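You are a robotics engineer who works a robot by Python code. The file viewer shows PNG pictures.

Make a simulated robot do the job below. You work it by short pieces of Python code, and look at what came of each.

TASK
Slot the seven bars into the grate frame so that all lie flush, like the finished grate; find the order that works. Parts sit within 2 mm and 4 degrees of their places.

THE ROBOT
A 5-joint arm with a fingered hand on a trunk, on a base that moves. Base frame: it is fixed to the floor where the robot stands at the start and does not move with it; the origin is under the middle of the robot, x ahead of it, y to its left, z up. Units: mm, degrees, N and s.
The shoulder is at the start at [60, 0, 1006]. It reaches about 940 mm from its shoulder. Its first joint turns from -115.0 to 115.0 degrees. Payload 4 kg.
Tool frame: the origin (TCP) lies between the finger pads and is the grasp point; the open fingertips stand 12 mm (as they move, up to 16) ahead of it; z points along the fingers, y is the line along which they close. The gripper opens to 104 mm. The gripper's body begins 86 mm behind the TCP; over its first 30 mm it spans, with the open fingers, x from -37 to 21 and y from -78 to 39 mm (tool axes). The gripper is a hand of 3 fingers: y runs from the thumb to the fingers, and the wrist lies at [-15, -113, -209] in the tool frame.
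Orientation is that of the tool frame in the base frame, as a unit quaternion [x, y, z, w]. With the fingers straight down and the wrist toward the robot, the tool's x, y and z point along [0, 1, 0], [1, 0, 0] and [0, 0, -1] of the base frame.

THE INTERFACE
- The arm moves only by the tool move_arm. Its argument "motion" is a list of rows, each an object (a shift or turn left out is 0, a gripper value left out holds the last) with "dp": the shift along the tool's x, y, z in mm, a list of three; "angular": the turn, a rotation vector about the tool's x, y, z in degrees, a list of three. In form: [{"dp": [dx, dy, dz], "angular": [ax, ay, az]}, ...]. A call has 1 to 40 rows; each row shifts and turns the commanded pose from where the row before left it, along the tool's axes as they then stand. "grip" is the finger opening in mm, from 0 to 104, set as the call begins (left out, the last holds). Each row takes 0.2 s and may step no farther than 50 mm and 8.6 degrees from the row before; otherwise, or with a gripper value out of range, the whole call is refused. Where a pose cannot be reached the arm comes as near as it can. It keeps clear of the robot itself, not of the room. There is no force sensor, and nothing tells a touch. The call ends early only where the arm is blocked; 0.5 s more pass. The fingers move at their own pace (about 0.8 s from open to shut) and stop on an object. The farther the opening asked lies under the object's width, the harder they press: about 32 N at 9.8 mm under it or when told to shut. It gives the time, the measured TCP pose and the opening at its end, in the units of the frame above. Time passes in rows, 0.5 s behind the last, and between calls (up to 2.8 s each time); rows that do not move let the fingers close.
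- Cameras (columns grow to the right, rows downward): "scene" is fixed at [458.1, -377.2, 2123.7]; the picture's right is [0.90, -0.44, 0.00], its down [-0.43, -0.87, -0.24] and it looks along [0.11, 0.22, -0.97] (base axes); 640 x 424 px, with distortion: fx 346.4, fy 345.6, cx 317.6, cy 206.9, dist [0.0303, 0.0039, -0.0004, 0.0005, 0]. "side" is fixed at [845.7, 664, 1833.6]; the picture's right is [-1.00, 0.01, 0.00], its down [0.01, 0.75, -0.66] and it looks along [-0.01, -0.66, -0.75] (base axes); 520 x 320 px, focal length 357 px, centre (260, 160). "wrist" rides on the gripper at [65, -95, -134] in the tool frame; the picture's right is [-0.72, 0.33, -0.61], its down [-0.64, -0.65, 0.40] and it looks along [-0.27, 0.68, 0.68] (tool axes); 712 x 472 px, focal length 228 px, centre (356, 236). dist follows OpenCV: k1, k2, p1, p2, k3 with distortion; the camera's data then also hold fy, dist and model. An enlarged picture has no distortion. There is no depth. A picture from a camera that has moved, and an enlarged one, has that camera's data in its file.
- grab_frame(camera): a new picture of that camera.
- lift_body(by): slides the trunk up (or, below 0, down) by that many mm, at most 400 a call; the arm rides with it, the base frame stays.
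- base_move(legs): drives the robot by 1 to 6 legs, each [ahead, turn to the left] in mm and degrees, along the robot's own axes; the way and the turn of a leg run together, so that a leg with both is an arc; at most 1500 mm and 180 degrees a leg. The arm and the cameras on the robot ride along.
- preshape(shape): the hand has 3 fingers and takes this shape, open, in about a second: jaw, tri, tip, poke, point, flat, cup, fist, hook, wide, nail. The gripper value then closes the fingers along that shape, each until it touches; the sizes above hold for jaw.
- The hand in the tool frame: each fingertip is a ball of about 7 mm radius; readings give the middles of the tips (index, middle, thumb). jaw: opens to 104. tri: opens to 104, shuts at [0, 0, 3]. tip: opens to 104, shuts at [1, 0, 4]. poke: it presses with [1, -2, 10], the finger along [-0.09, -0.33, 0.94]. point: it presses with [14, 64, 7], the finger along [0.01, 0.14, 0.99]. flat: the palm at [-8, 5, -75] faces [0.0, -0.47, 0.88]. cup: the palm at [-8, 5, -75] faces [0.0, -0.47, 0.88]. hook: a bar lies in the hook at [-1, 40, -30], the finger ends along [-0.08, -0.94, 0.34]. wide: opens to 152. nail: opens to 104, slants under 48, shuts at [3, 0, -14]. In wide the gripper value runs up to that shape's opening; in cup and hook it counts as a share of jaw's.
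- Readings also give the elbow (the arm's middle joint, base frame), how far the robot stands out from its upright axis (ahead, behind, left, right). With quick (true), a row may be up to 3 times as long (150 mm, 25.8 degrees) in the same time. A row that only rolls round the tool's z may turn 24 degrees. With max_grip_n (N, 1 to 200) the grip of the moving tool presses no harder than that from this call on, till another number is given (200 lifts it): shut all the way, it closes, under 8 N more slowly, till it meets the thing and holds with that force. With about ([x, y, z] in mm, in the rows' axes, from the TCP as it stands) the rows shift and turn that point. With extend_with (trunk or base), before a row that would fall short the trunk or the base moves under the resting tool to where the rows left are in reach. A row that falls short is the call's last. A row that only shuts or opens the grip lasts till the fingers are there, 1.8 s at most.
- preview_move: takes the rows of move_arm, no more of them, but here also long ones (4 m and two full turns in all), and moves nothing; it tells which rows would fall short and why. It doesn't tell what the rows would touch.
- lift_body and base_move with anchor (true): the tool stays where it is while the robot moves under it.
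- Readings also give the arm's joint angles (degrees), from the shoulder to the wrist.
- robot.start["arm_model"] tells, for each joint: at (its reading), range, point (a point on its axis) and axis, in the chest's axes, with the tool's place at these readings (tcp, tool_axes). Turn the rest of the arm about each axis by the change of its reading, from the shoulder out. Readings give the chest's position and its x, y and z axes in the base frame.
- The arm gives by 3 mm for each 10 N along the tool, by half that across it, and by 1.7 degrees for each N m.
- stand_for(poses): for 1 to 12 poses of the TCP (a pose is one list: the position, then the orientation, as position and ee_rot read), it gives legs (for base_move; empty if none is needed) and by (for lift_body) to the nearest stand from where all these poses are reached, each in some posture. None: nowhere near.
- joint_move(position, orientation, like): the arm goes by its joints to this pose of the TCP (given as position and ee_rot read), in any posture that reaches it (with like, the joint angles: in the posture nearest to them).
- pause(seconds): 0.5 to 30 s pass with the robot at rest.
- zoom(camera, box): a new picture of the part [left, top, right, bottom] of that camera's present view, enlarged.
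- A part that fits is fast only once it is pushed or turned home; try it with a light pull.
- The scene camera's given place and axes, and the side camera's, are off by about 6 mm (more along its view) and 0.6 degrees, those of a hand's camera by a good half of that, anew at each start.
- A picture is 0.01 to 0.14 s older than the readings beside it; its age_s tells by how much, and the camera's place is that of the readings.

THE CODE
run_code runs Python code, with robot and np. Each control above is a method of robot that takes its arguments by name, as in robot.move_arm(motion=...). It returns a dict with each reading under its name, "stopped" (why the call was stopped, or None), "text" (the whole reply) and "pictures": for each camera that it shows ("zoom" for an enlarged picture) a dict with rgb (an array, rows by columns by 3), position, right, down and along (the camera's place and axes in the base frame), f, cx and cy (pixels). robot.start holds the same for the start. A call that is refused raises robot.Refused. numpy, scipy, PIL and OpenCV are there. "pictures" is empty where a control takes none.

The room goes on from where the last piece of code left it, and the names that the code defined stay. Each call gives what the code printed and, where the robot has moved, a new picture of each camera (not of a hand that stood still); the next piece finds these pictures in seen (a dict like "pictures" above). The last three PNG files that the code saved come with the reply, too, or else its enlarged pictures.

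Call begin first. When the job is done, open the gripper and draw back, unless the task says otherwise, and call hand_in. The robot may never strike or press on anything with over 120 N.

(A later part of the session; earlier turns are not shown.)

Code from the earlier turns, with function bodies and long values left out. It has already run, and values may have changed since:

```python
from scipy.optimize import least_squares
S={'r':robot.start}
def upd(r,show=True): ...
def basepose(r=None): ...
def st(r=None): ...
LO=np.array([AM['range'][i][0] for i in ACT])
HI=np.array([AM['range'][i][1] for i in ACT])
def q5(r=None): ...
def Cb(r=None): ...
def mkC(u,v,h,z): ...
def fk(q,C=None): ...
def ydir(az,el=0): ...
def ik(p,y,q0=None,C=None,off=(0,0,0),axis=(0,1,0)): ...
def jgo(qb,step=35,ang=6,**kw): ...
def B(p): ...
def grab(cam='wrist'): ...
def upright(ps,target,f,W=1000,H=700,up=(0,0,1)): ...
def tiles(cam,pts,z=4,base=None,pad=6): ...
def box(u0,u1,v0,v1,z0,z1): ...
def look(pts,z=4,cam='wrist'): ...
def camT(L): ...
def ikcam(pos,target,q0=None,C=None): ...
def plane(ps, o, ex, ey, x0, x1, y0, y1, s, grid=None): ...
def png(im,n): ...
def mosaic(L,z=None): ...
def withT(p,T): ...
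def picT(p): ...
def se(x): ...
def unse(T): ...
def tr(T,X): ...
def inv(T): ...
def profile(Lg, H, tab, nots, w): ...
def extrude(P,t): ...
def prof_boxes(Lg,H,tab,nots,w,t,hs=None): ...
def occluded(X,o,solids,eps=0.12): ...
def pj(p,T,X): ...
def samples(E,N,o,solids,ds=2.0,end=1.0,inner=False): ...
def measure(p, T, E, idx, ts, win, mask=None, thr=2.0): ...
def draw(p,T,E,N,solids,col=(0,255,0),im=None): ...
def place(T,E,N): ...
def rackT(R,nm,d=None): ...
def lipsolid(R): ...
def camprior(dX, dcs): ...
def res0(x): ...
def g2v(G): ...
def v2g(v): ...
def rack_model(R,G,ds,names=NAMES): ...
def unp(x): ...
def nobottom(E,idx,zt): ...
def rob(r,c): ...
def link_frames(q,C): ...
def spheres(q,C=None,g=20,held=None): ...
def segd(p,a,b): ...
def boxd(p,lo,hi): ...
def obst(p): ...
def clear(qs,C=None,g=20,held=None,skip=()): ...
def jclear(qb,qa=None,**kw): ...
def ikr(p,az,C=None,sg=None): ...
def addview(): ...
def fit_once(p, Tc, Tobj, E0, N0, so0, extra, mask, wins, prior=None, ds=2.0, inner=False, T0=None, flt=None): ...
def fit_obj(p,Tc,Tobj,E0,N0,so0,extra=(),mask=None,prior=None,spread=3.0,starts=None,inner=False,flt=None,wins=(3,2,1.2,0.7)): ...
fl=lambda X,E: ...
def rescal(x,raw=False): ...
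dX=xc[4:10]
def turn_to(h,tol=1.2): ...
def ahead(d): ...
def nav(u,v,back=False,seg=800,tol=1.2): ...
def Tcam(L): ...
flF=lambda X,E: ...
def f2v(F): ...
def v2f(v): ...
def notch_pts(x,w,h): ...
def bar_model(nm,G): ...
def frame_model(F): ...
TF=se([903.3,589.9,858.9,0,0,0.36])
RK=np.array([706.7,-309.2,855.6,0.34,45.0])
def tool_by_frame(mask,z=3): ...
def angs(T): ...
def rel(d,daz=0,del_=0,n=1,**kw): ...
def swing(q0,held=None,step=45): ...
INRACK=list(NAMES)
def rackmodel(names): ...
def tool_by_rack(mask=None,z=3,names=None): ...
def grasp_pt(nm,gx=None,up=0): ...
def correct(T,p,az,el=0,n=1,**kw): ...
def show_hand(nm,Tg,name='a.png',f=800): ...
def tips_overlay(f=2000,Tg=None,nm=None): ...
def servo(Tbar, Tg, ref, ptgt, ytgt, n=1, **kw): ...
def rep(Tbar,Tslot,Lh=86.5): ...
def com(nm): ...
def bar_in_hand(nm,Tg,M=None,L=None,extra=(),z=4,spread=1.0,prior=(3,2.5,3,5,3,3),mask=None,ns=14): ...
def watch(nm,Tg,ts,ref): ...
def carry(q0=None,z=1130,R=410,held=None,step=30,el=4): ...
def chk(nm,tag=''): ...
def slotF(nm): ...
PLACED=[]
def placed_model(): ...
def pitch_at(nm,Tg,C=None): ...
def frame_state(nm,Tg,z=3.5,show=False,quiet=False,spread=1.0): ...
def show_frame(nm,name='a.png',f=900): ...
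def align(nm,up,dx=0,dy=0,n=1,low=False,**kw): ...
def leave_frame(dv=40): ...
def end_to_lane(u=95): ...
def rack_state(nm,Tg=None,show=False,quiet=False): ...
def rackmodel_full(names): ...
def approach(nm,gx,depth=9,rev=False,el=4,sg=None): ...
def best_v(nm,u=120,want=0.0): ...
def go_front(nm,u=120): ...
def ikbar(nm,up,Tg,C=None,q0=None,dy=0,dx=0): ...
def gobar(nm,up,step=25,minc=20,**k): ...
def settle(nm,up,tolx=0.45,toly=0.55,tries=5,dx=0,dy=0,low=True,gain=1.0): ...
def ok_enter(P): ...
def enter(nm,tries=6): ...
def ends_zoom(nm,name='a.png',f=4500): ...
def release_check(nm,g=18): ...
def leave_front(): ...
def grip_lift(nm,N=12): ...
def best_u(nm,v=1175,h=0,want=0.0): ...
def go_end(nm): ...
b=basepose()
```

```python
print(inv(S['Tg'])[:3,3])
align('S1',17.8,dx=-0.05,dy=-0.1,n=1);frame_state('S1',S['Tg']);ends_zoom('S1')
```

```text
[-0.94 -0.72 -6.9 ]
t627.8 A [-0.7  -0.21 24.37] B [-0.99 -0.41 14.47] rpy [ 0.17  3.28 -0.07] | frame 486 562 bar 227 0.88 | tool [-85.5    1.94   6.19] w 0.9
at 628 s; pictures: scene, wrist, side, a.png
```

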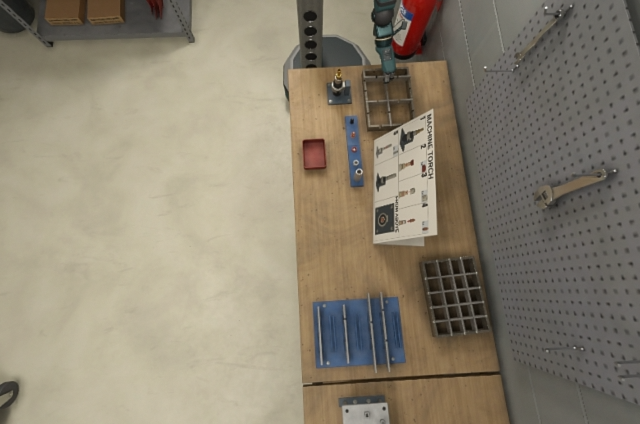

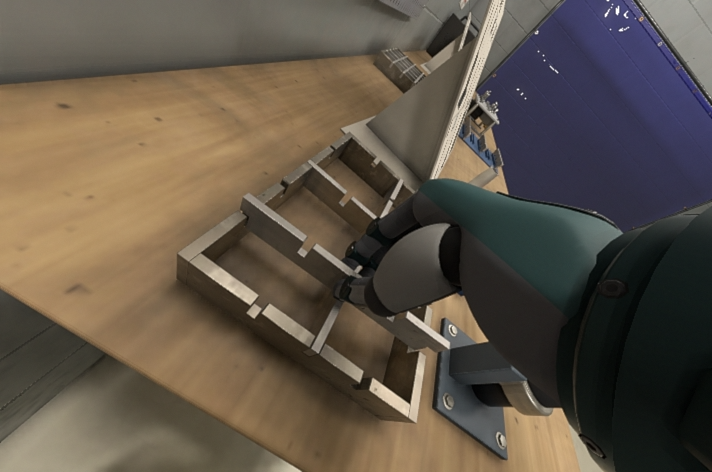

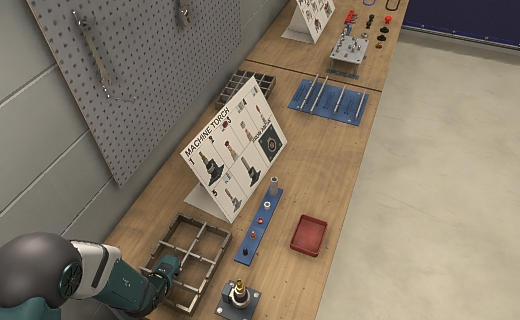

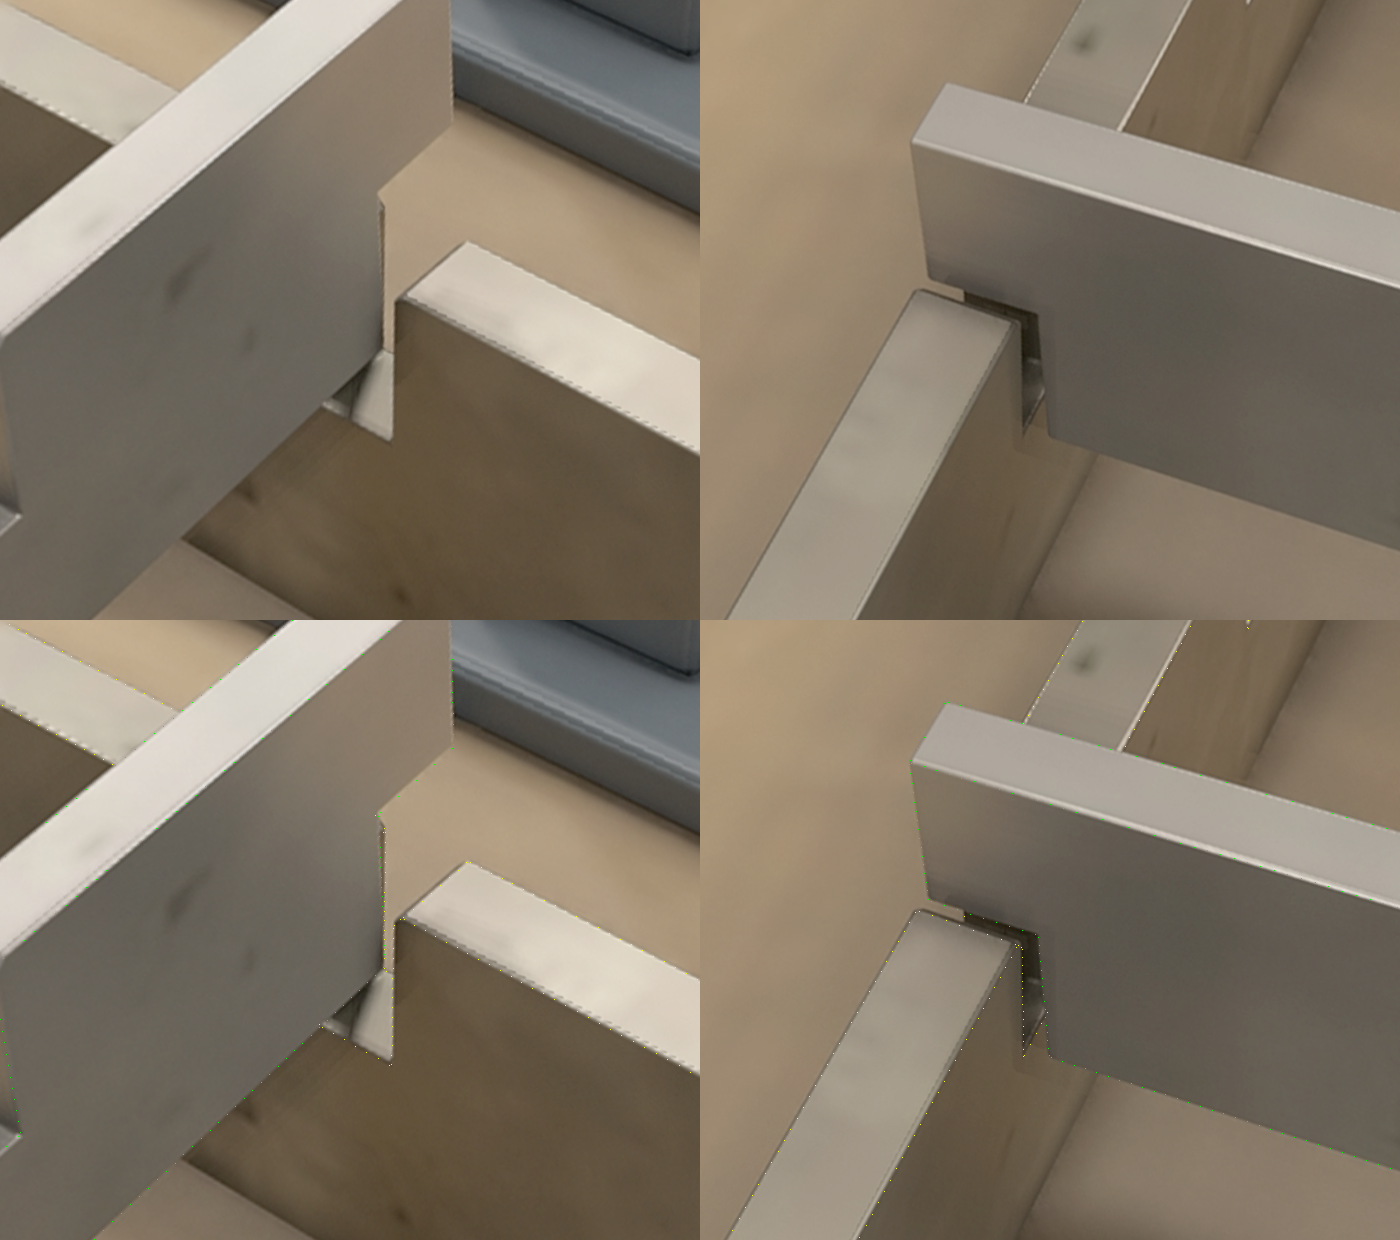

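```python
rel([0.6,0.1,-2.5]);frame_state('S1',S['Tg']);print(inv(S['Tg'])[:3,3]);show_frame('S1')
```

```text
t628.2 A [-0.76  0.12 24.02] B [-1.03 -0.38 14.32] rpy [ 0.37  3.21 -0.17] | frame 487 562 bar 231 0.89 | tool [-85.52   2.06   6.18] w 0.8
[-1.02 -0.29 -6.91]
at 628 s; pictures: scene, wrist, side, a.png
```

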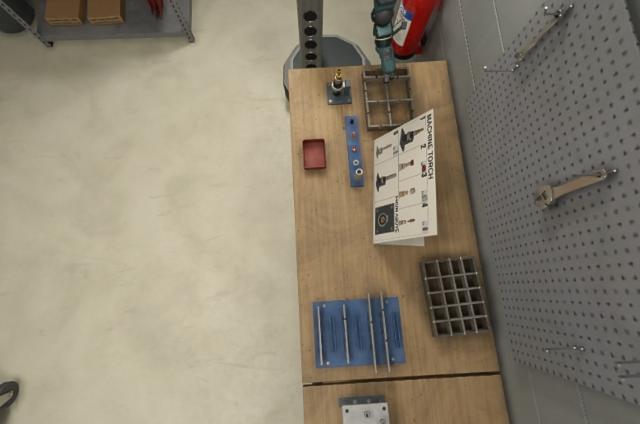

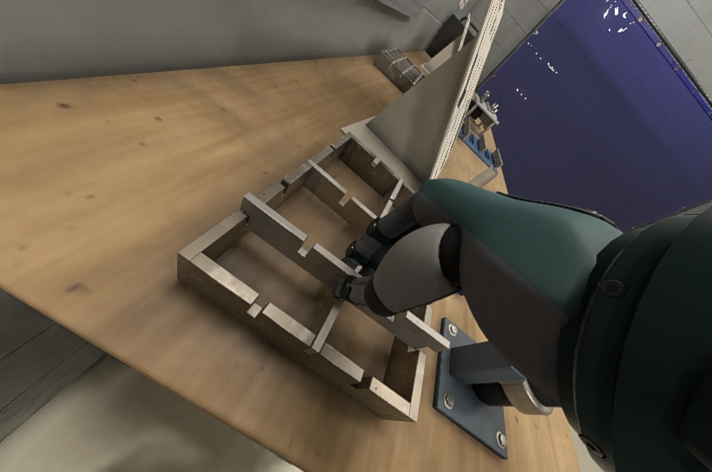

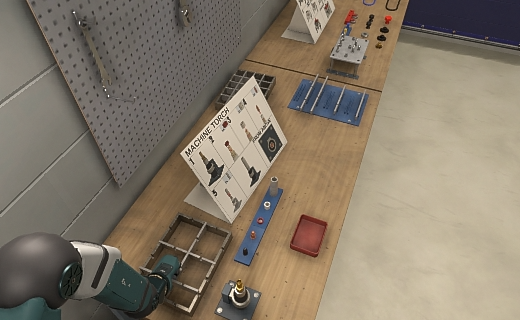

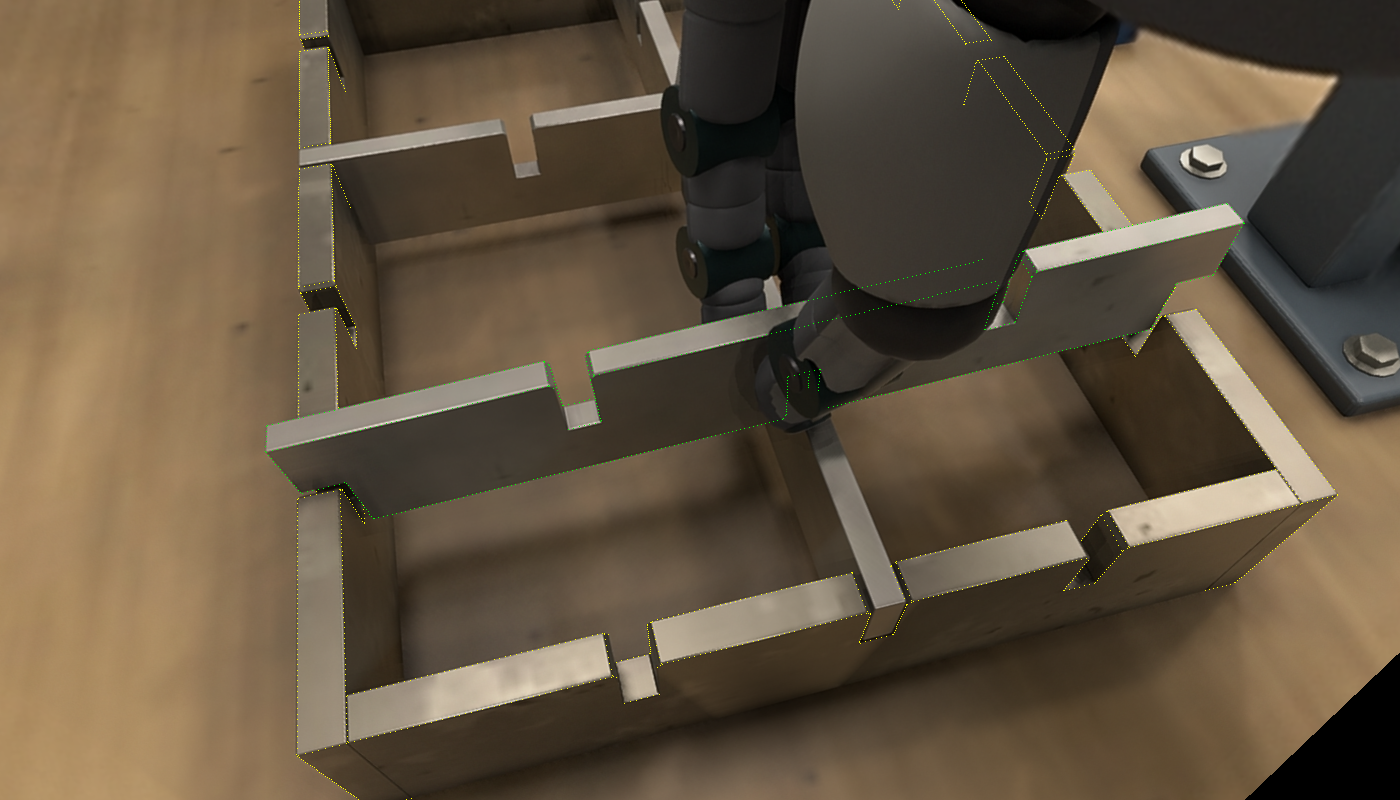

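```python
rel([0.3,0,4.3]);frame_state('S1',S['Tg']);print(inv(S['Tg'])[:3,3]);show_frame('S1')
```

```text
t628.9 A [-0.37  1.09 24.86] B [-0.73  0.17 13.71] rpy [ 0.05  3.7  -0.31] | frame 483 558 bar 225 0.89 | tool [-85.46   1.92   6.21] w 0.8
[-0.86 -0.35 -6.8 ]
at 629 s; pictures: scene, wrist, side, a.png
```

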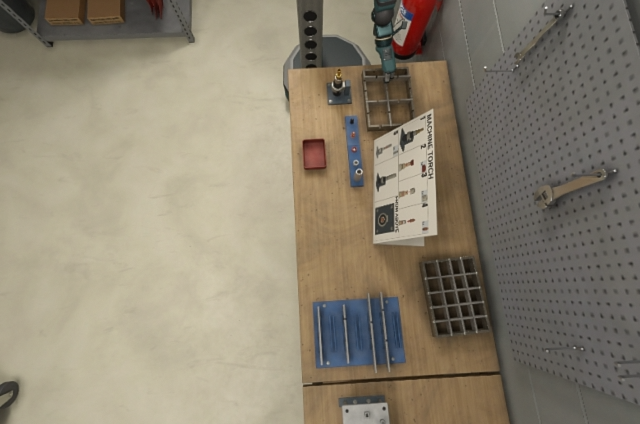

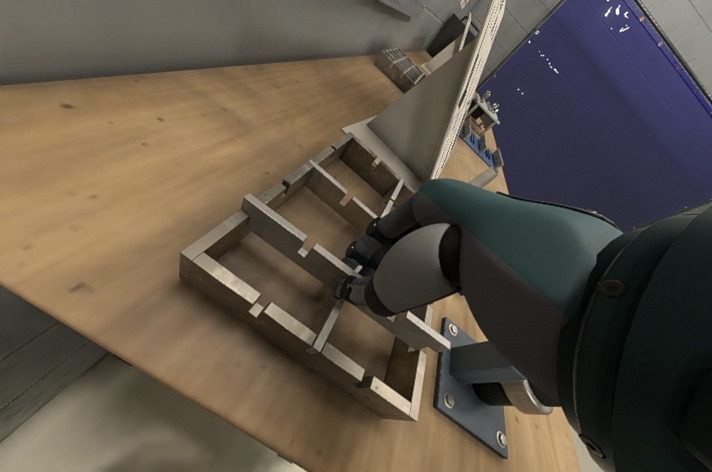

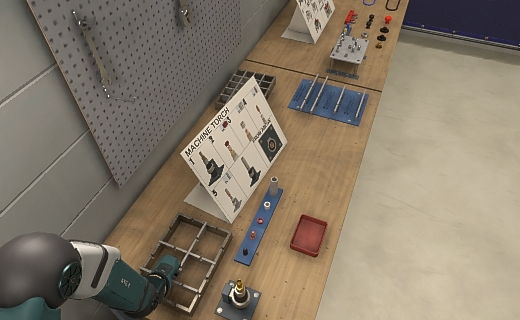

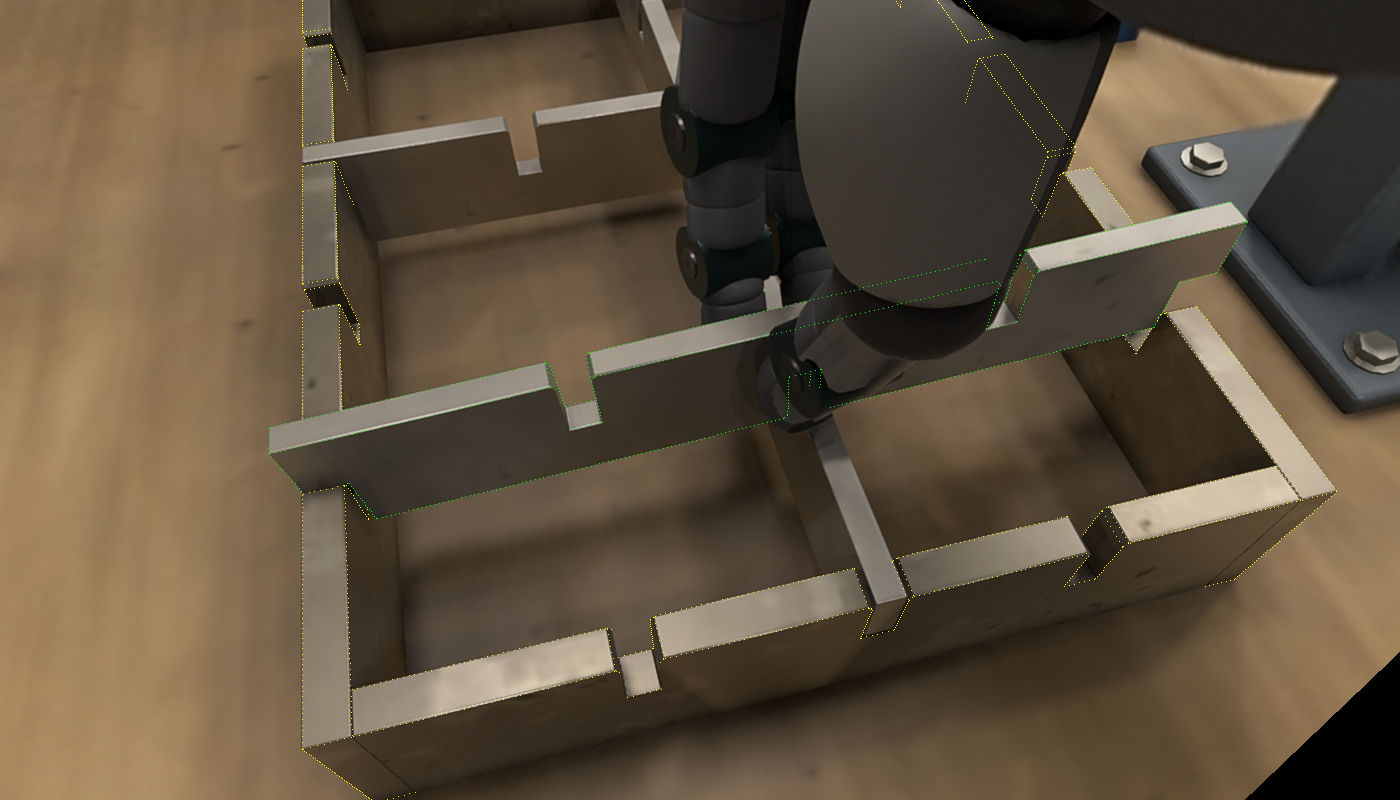

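```python
rel([0.3,-0.5,0.6]);frame_state('S1',S['Tg'])
release_check('S1',g=14);show_frame('S1')
```

```text
t629.6 A [-0.25  0.36 25.28] B [-0.57  0.59 14.82] rpy [0.3  3.47 0.07] | frame 473 547 bar 227 0.89 | tool [-85.47   1.96   6.19] w 0.8
t631.6 A [-0.03  0.08 -0.15] B [-0.03 -0.26 -0.15] rpy [-0.16 -0.   -0.11] | frame 472 554 bar 256 0.8 | tool [-85.45   2.05   6.2 ] w 14.6
at 632 s; pictures: scene, wrist, side, a.png
```

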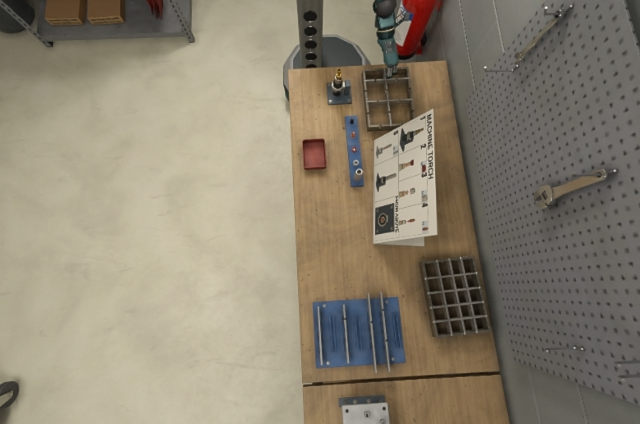

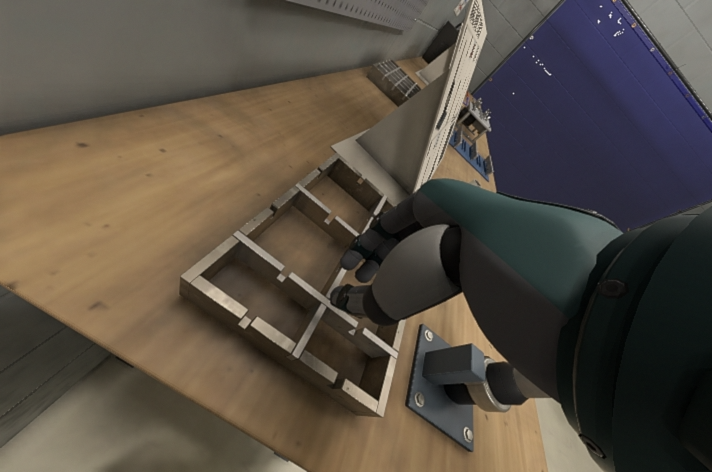

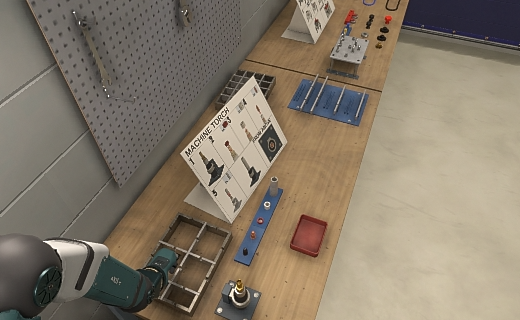

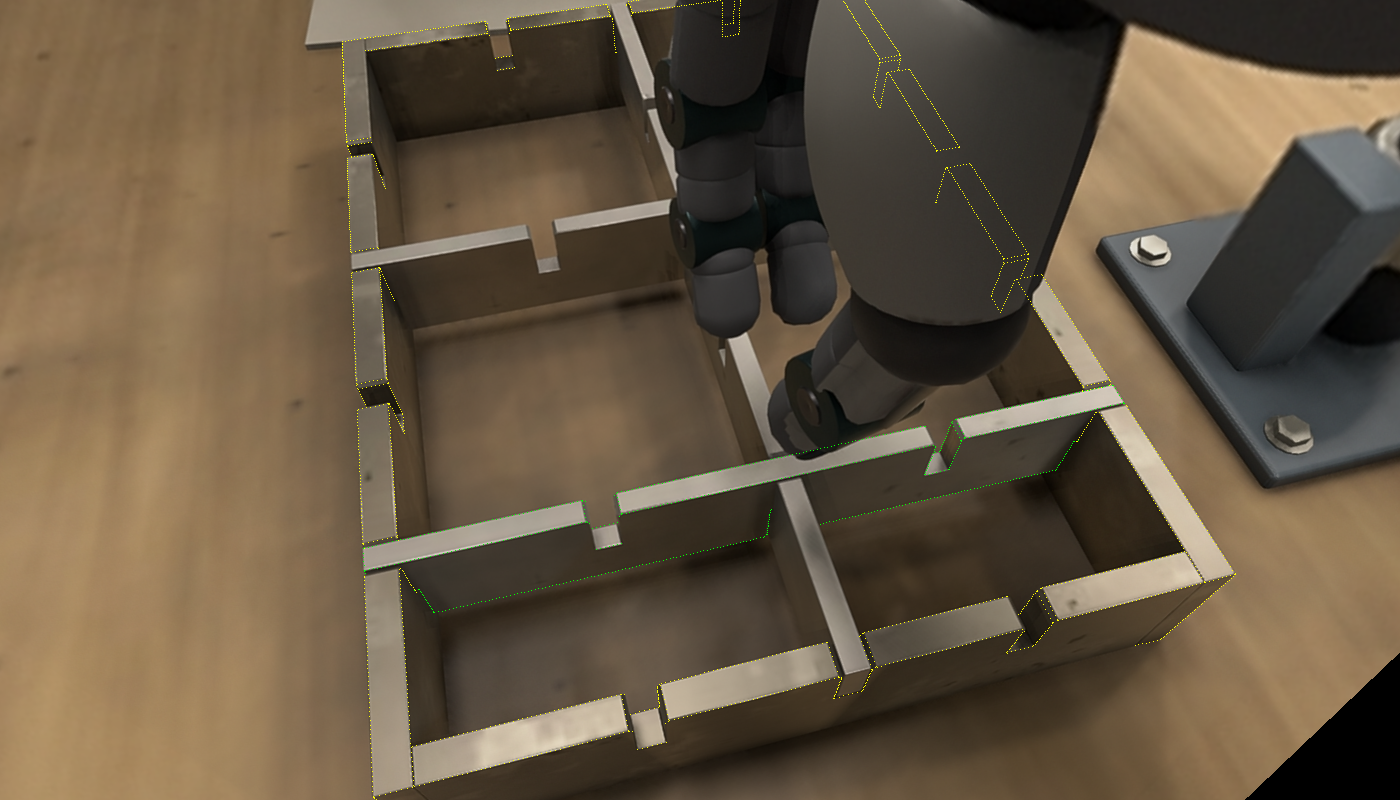

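```python
PLACED.append('S1')
leave_frame(dv=10);carry(86);end_to_lane()
nav(110,-225,seg=800);turn_to(0,1.5);st()
b=basepose();p=tr(rackT(RK,'L1'),[[-1.5,0,-8.5]])[0]
for uc in (180,195,205):
    for cz in (1100,1150,1200):
        C=mkC(uc,b[1],b[2],cz);o=[]
        for up in (0,90):
            q,e=ik(p+[0,0,up],ydir(180.34,4),[0,60,60,100,165],C);o.append((np.round(q,1).tolist(),round(e,1)))
        print(uc,cz,o,angs(fk(q,C)))
pz=grab();pz=withT(pz,picT(pz)@se(dX))
```

```text
at [100.49 484.48 -90.42]
  at [  97.09 -215.17  -90.27]
t 660.4 stop None tcp [ 569.41 -190.78 1133.8 ] yaz -8.00 yel 4.10 xel 6.76 grip 14.7 base [  97.16 -214.81    0.09] cz 1248.7 q [0.0, -0.5, 143.1, -4.2, 10.3]
180 1100 [([9.0, 81.5, 25.0, 115.0, 168.4], 1.0), ([9.0, 67.5, 37.5, 115.0, 168.7], 11.1)] [-179.85    2.46   -7.25]
180 1150 [([9.0, 90.0, 16.3, 115.0, 168.4], 2.3), ([9.0, 75.1, 31.0, 115.0, 168.5], 3.7)] [-179.72    3.51   -7.56]
180 1200 [([9.0, 96.0, 12.3, 112.3, 168.6], 9.1), ([9.0, 83.2, 23.3, 115.0, 168.4], 0.8)] [-179.67    3.9    -7.67]
195 1100 [([9.3, 74.9, 38.2, 108.6, 168.0], 0.0), ([9.3, 66.3, 40.2, 115.0, 168.1], 1.7)] [-179.69    3.77   -7.86]
195 1150 [([9.3, 81.4, 33.6, 106.7, 168.0], 0.0), ([9.3, 70.8, 39.5, 111.3, 168.0], 0.0)] [-179.66    4.     -7.93]
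195 1200 [([9.3, 91.1, 22.6, 107.9, 168.0], 0.0), ([9.3, 76.1, 37.5, 108.1, 168.0], 0.0)] [-179.66    4.     -7.93]
205 1100 [([9.5, 71.7, 44.5, 105.4, 167.8], 0.0), ([9.5, 63.7, 45.1, 112.9, 167.8], 0.0)] [-179.66    4.     -8.09]
205 1150 [([9.5, 77.8, 40.9, 103.0, 167.8], 0.0), ([9.5, 67.7, 45.6, 108.3, 167.8], 0.0)] [-179.66    4.     -8.09]
205 1200 [([9.5, 85.5, 33.9, 102.3, 167.8], 0.0), ([9.5, 72.8, 44.0, 104.8, 167.8], 0.0)] [-179.66    4.     -8.09]
at 660 s; pictures: scene, wrist, side
```

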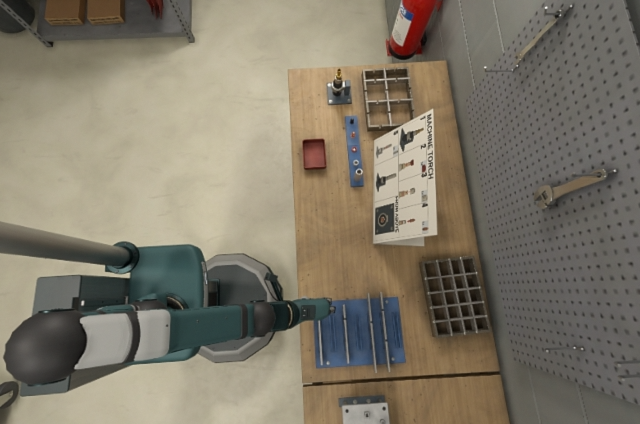

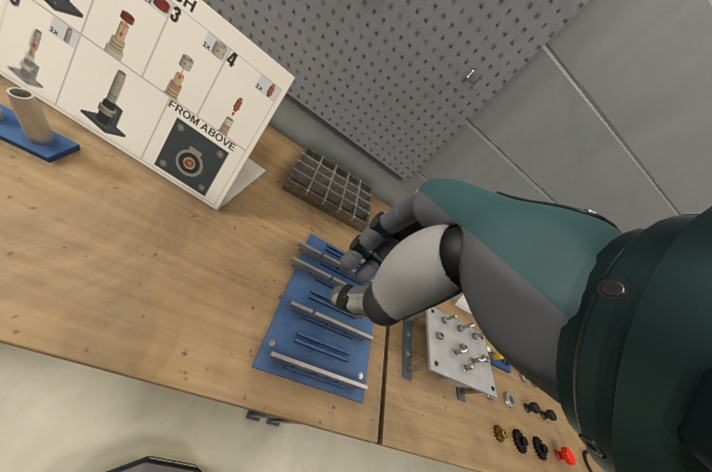

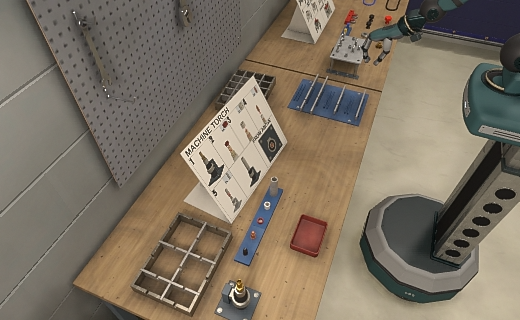

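```python
ahead(203-basepose()[0]);upd(robot.lift_body(by=1160-S['r']['chest position'][2]))
def vert_axis_q(q0,roll,Rw=480,zw=1270):
    # roll axis straight down, wrist at radius Rw and height zw
    C=Cb();sh=tr(C,[[60,0,0]])[0]
    def f(x):
        q=[q0,x[0],x[1],x[2],roll];w=link_frames(q,C)[5];a=fk(q,C)[:3,:3]@np.array([0,0.602,0.7986]);r=(w-sh)[:2];r=r/np.linalg.norm(r)
        return [np.linalg.norm((w-sh)[:2])-Rw,w[2]-zw,300*(a[:2]@r)]
    x=least_squares(f,[30,95,50]).x;return np.r_[q0,x,roll]
def flip(roll,q0=None,held=None,ang=7,step=35,**k):
    q0=q5()[0] if q0 is None else q0
    for q in (vert_axis_q(q0,q5()[4],**k),vert_axis_q(q0,roll,**k)):
        c=jclear(q,held=held);print(q,c);assert min(v[0] for v in c.values())>40 and (q>LO).all() and (q<HI).all()
        jgo(q,ang=ang,step=step,show=False)
flip(165,q0=9)
approach('L1',-1.5,8.7,rev=True,sg=1)
```

```text
t 663.3 stop None tcp [ 670.36 -190.08 1042.8 ] yaz -8.00 yel 4.16 xel 6.86 grip 14.7 base [ 199.78 -213.19    0.17] cz 1161.1 q [0.0, -0.6, 143.1, -4.1, 10.3]
[  9.    24.5  102.65  52.85  10.3 ] {'bench': (185, 'hand1'), 'next': (218, 'hand3'), 'grate': (230, 'hand4'), 'sign': (248, 'hand3')}
[  9.    24.5  102.65  52.82 165.  ] {'bench': (186, 'hand3'), 'next': (189, 'hand4'), 'grate': (223, 'hand2'), 'sign': (250, 'hand12')}
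[  9.66  70.47  42.11 109.11 167.69] 1.1745911039676277e-11 [-179.66    4.     -8.16] {'bench': (99, 'hand2'), 'grate': (125, 'hand5'), 'wall': (127, 'fore'), 'next': (160, 'hand12')}
t674.1 tcp in bar [-0.14 -0.85 26.57] [-179.61    3.94   -8.07] | A [-0.03  0.15 -0.08] B [-0.03  0.1  -0.26] rpy [ 0.24  0.04 -0.01] | rack 327 426 bar 294 0.82 w 21.1
t675.1 tcp in bar [-2.17 -0.23 -2.98] [-179.69    3.91   -8.22] | A [0.01 0.01 0.04] B [ 0.01 -0.03 -0.06] rpy [ 0.15  0.02 -0.01] | rack 392 446 bar 275 0.83 w 21.1
t675.6 tcp in bar [-1.04  0.72 -8.49] [-179.65    3.87   -8.15] | A [ 0.02 -0.04  0.11] B [ 0.02  0.   -0.12] rpy [0.19 0.05 0.01] | rack 394 443 bar 278 0.84 w 21.1
err [-0.63  0.5   0.21]
at 676 s; pictures: scene, wrist, side, a.png
```

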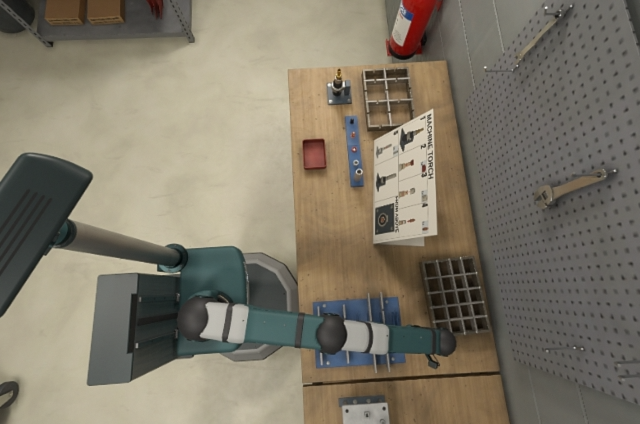

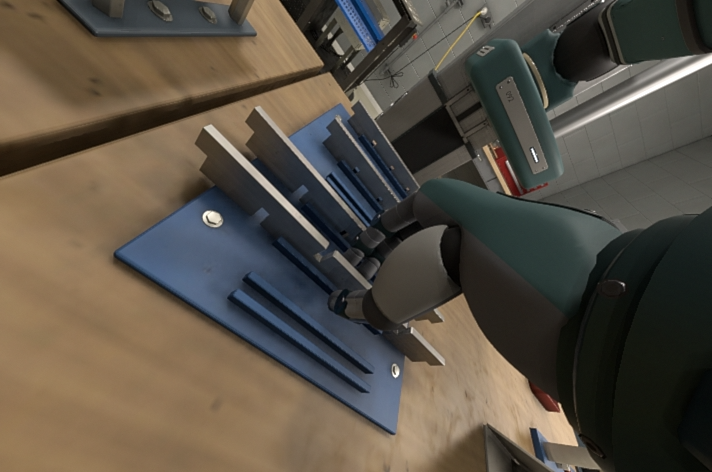

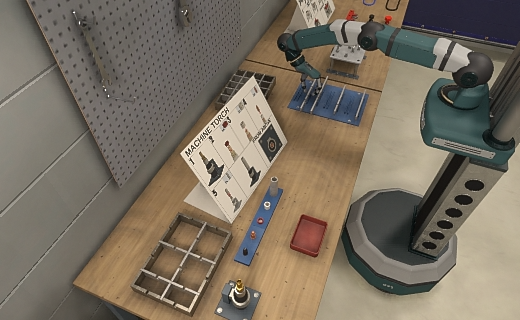

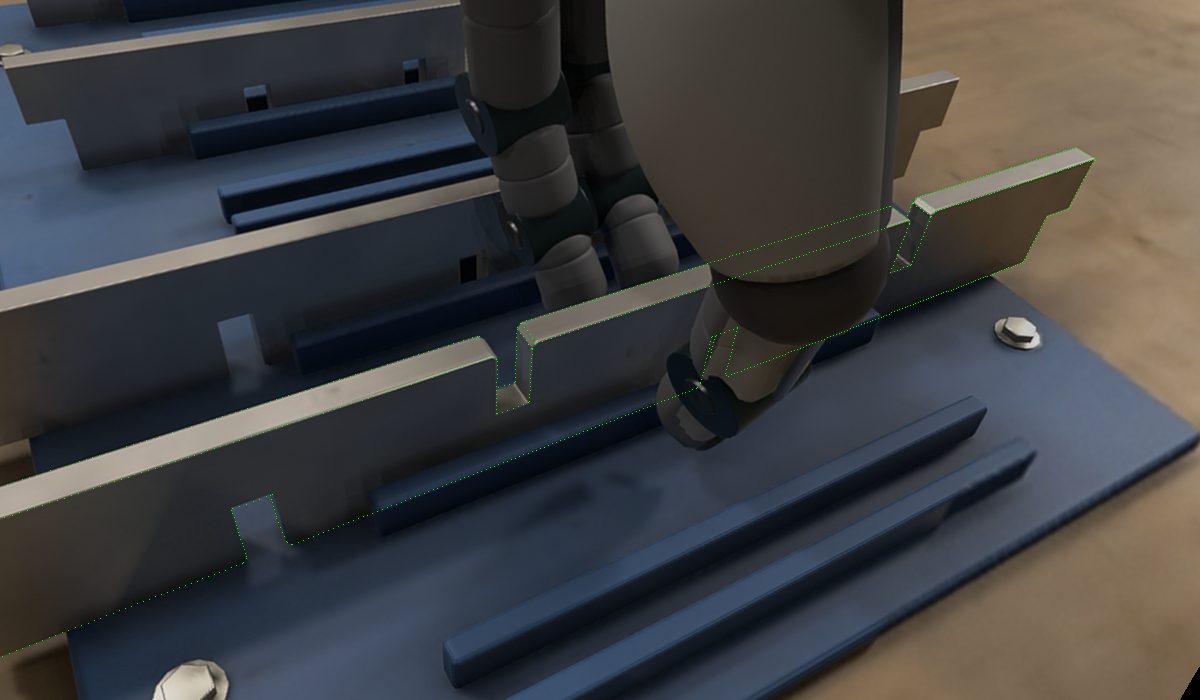

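```python
rel([0.3,-1.0,0]);rack_state('L1')
if grip_lift('L1'):
    S['Tg']=watch('L1',S['Tg'],[2,3],S['Tg0'])
show_hand('L1',S['Tg'],f=750)
```

```text
t676.1 tcp in bar [-1.92  0.73 -8.57] [-179.68    3.84   -8.19] | A [ 0.02 -0.08  0.15] B [ 0.02 -0.01 -0.11] rpy [0.19 0.06 0.02] | rack 396 443 bar 286 0.86 w 21.1
t678.1 tcp in bar [-2.19  0.33 -8.81] [-179.7     3.84   -8.2 ] | A [ 0.02 -0.04  0.13] B [ 0.02 -0.02 -0.05] rpy [-0.34  0.04  0.  ] | rack 394 442 bar 280 0.84 w 2.1
[[6.3, 5.5, 4.2], [-10.5, 8.0, 3.7], [0.0, -8.3, 3.7]]
t679.7 tcp in bar [-2.23  0.2  -8.46] [-179.64    3.85   -8.12] | A [1.06 1.3  7.8 ] B [ 1.   -1.8   3.91] rpy [-0.27  0.92 -0.73] | rack 395 451 bar 307 0.9 w 1.5
t680.5 tcp in bar [-2.51  0.4  -8.4 ] [-179.66    3.87   -8.09] | A [ 1.73  0.06 16.02] B [ 1.72 -1.21 14.55] rpy [-0.39  0.35 -0.3 ] | rack 400 445 bar 347 0.89 w 1.2
682.5 [ 0.33 -0.08 -0.43 -0.1   0.21 -0.43] 0.9 1.2 [[5.0, 6.9, 4.3], [-10.5, 8.0, 3.7], [-0.8, -8.9, 3.0]]
685.5 [ 0.33 -0.7  -0.31  2.12  1.51  3.05] 0.9 2.4 [[5.4, 7.3, 3.8], [-10.9, 7.8, 2.9], [-0.8, -8.9, 3.0]]
at 686 s; pictures: scene, wrist, side, a.png
```

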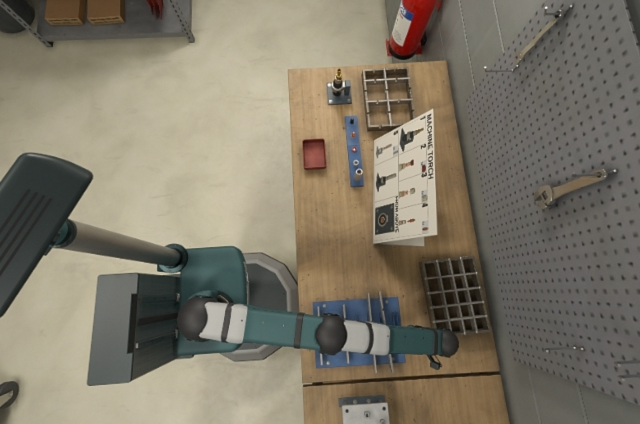

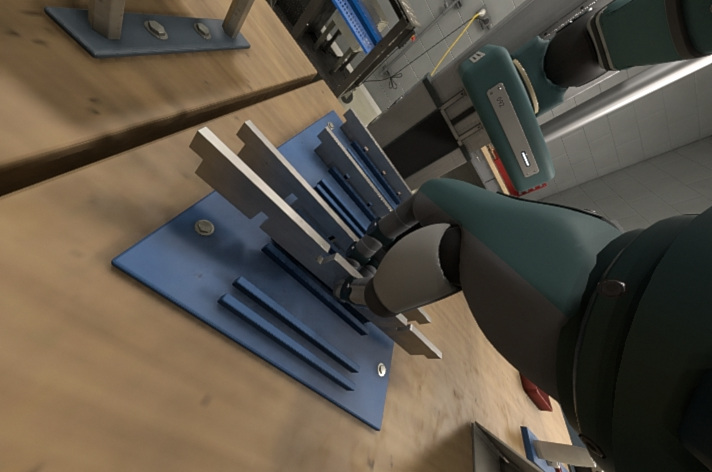

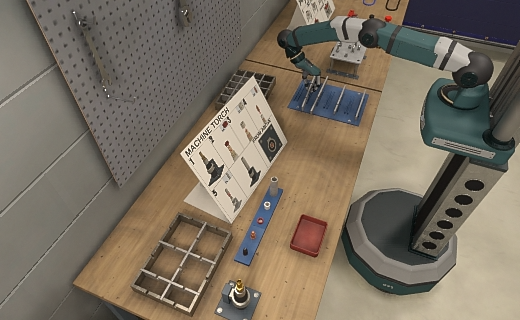

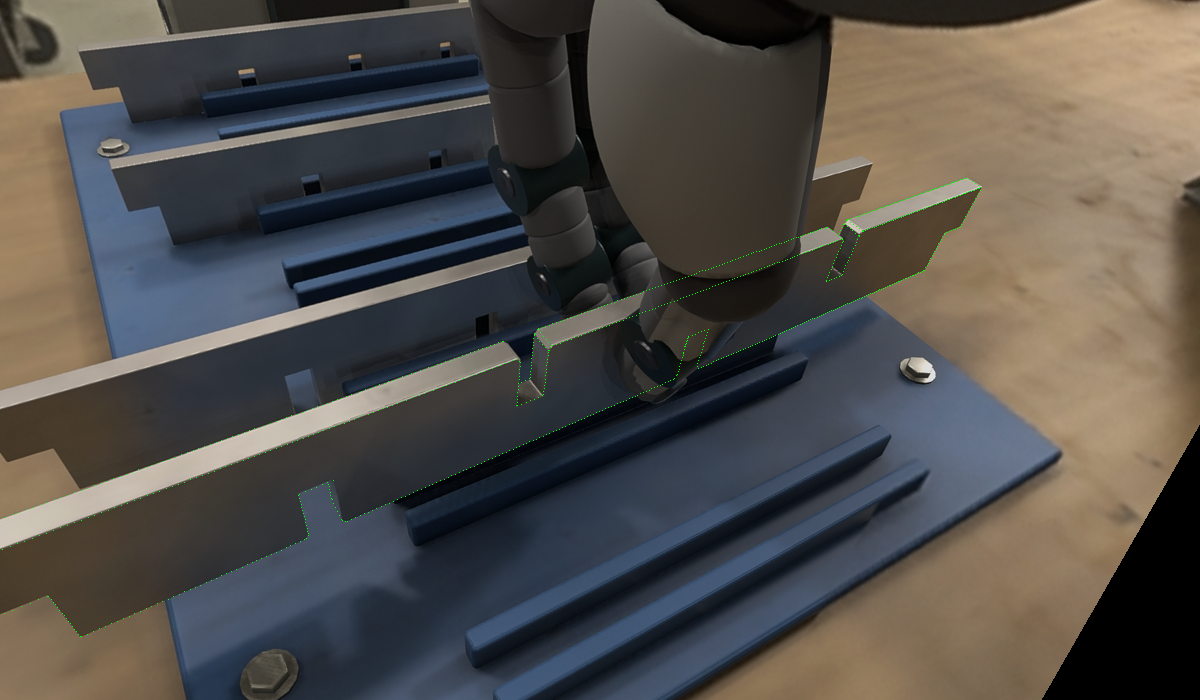

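```python
INRACK.remove('L1')
rel([0,0,65],n=5);upd(robot.lift_body(by=1250-S['r']['chest position'][2]));chk('L1','lifted')
q=vert_axis_q(9,q5()[4],Rw=480,zw=1280);print(jclear(q,held=125));jgo(q,ang=5,step=25);chk('L1','upright axis')
q=vert_axis_q(9,-12,Rw=480,zw=1280);print(jclear(q,held=125));jgo(q,ang=6,step=25);chk('L1','rolled')
carry(0,held=125);chk('L1','carry');st();show_hand('L1',S['Tg'],f=750)
```

```text
t 688.8 stop None tcp [ 797.63 -309.98 1017.4 ] yaz -179.62 yel 4.01 xel -8.03 grip 3.3 base [ 200.84 -213.39    0.17] cz 1250.1 q [9.5, 71.3, 41.6, 108.7, 167.8]
lifted 688.8 hold [ 0.02 -0.67 -0.24  2.09  1.54  0.98] 0.9 3.3
{'next': (64, 'bar'), 'wall': (125, 'fore'), 'bench': (147, 'bar'), 'grate': (169, 'bar')}
t 691.3 stop None tcp [ 768.49 -300.19 1043.8 ] yaz -176.72 yel -36.75 xel 0.05 grip 3.4 base [ 201.01 -213.53    0.17] cz 1250.1 q [9.0, 32.2, 105.5, 42.4, 167.8]
upright axis 691.3 hold [-0.04 -0.59 -0.45  2.54  1.64  0.43] 0.89 3.4
{'next': (100, 'bar'), 'sign': (155, 'bar'), 'grate': (156, 'bar'), 'bench': (192, 'bar')}
t 698.4 stop None tcp [ 700.47 -273.55 1045.8 ] yaz 3.37 yel -37.02 xel 0.10 grip 2.2 base [ 200.62 -213.37    0.17] cz 1250.1 q [9.0, 32.5, 104.7, 42.9, -12.2]
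rolled 698.4 hold [ 0.36 -0.77 -0.89  3.63  1.53  1.19] 0.89 2.2
carry 701.2 hold [ 0.36 -1.06 -1.39  3.47  0.76  0.26] 0.91 1.4
t 701.2 stop None tcp [ 669.06 -205.95 1130.4 ] yaz 9.75 yel 3.88 xel -8.03 grip 1.4 base [ 200.36 -213.27    0.17] cz 1250.1 q [0.2, -0.3, 142.7, -4.0, -12.1]
at 701 s; pictures: scene, wrist, side, a.png
```

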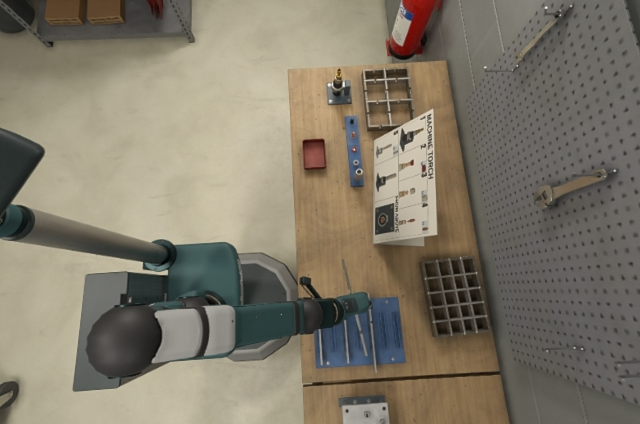

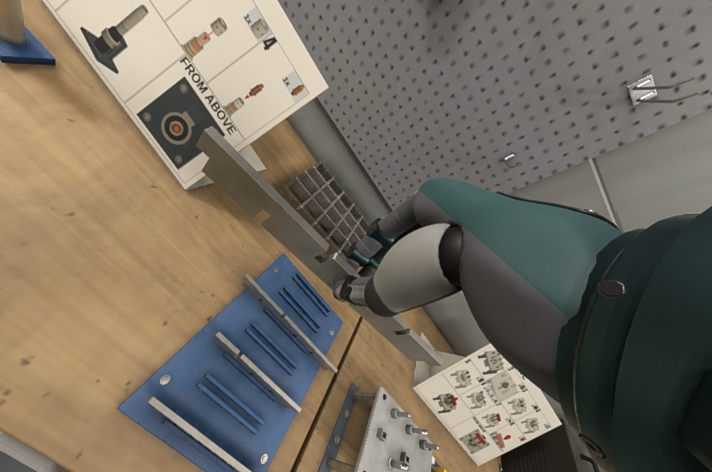

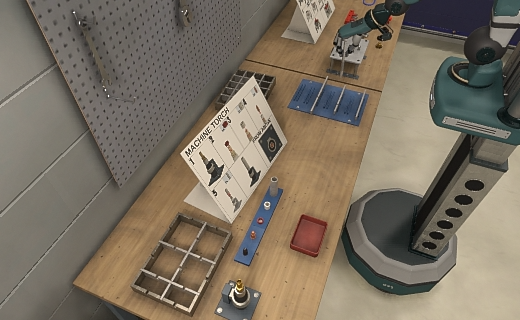

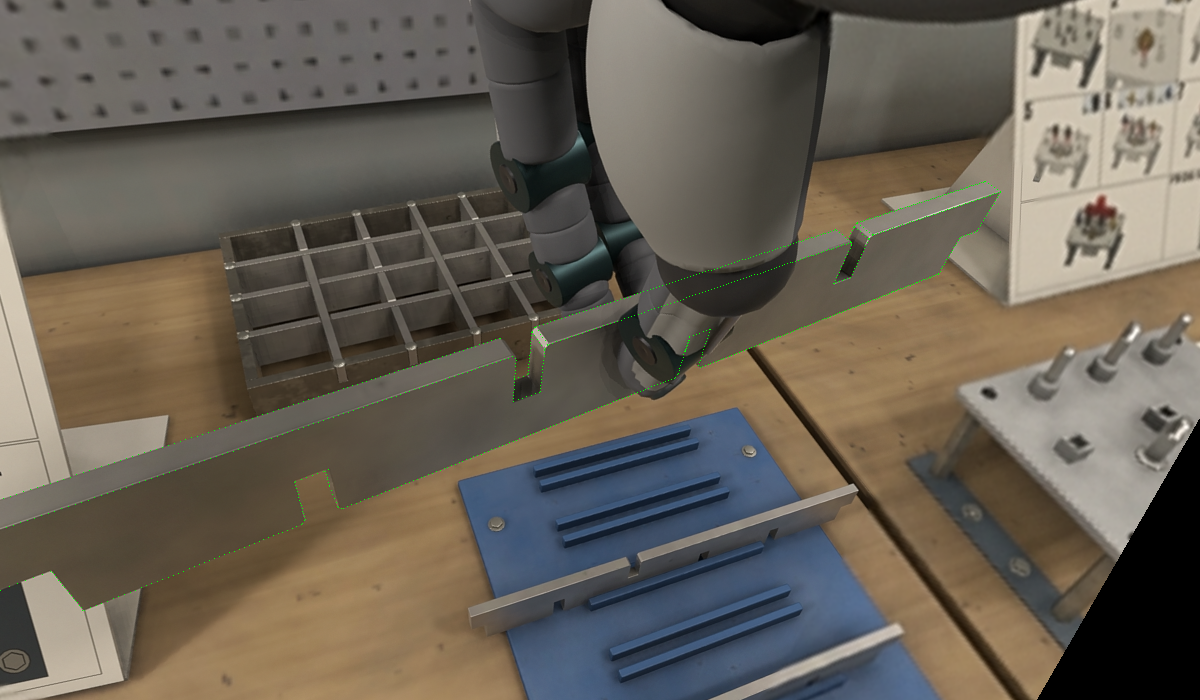

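```python
def best_v(nm,u=120,want=0.0,cz=1250):
    vs=np.array([560,640,720.]);ps=[]
    for v in vs:
        C=mkC(u,v,0,cz);q,e=ikbar(nm,30,S['Tg'],C,[0,70,70,0,0]);assert e<0.3;ps.append(unse(inv(TF@slotF(nm))@fk(q,C)@S['Tg'])[4])
    return float(np.polyval(np.polyfit(ps,vs,1),want))
def go_front(nm,u=120,uf=120,want=0):
    turn_to(90,2);v=best_v(nm,uf,want);print('aim v',v)
    nav(u,v-60,seg=900,tol=1.5);chk(nm,'near');v=best_v(nm,uf,want);print('aim v',v)
    b=basepose();ahead((v-b[1])/np.sin(np.radians(b[2])));turn_to(0,2.5)
    if uf-basepose()[0]>10: ahead(uf-basepose()[0])
    chk(nm,'stand');st();print(pitch_at(nm,S['Tg']))
ahead(115-basepose()[0]);go_front('L1',115,180)
```

```text
aim v 730.2068302143309
  at [113.91 693.43  90.06]
near 711.9 hold [ 0.29 -0.37 -1.38  1.29  2.22  0.76] 0.88 1.7
aim v 751.7069153173923
stand 718.8 hold [ 0.51 -0.16 -1.58  1.29  2.48  0.59] 0.85 1.7
t 718.8 stop None tcp [ 649.75  758.58 1129.1 ] yaz 9.74 yel 3.79 xel -7.96 grip 1.7 base [179.71 751.35   0.18] cz 1250.0 q [0.2, -0.3, 142.8, -4.0, -12.1]
(np.float64(0.09825538307587435), 9.124178618207377e-13, array([ 13.27,  70.93,  67.6 ,   0.3 , -16.29]))
at 719 s; pictures: scene, wrist, side, 1770_zoom.png, 1771_zoom.png, 1772_zoom.png
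```

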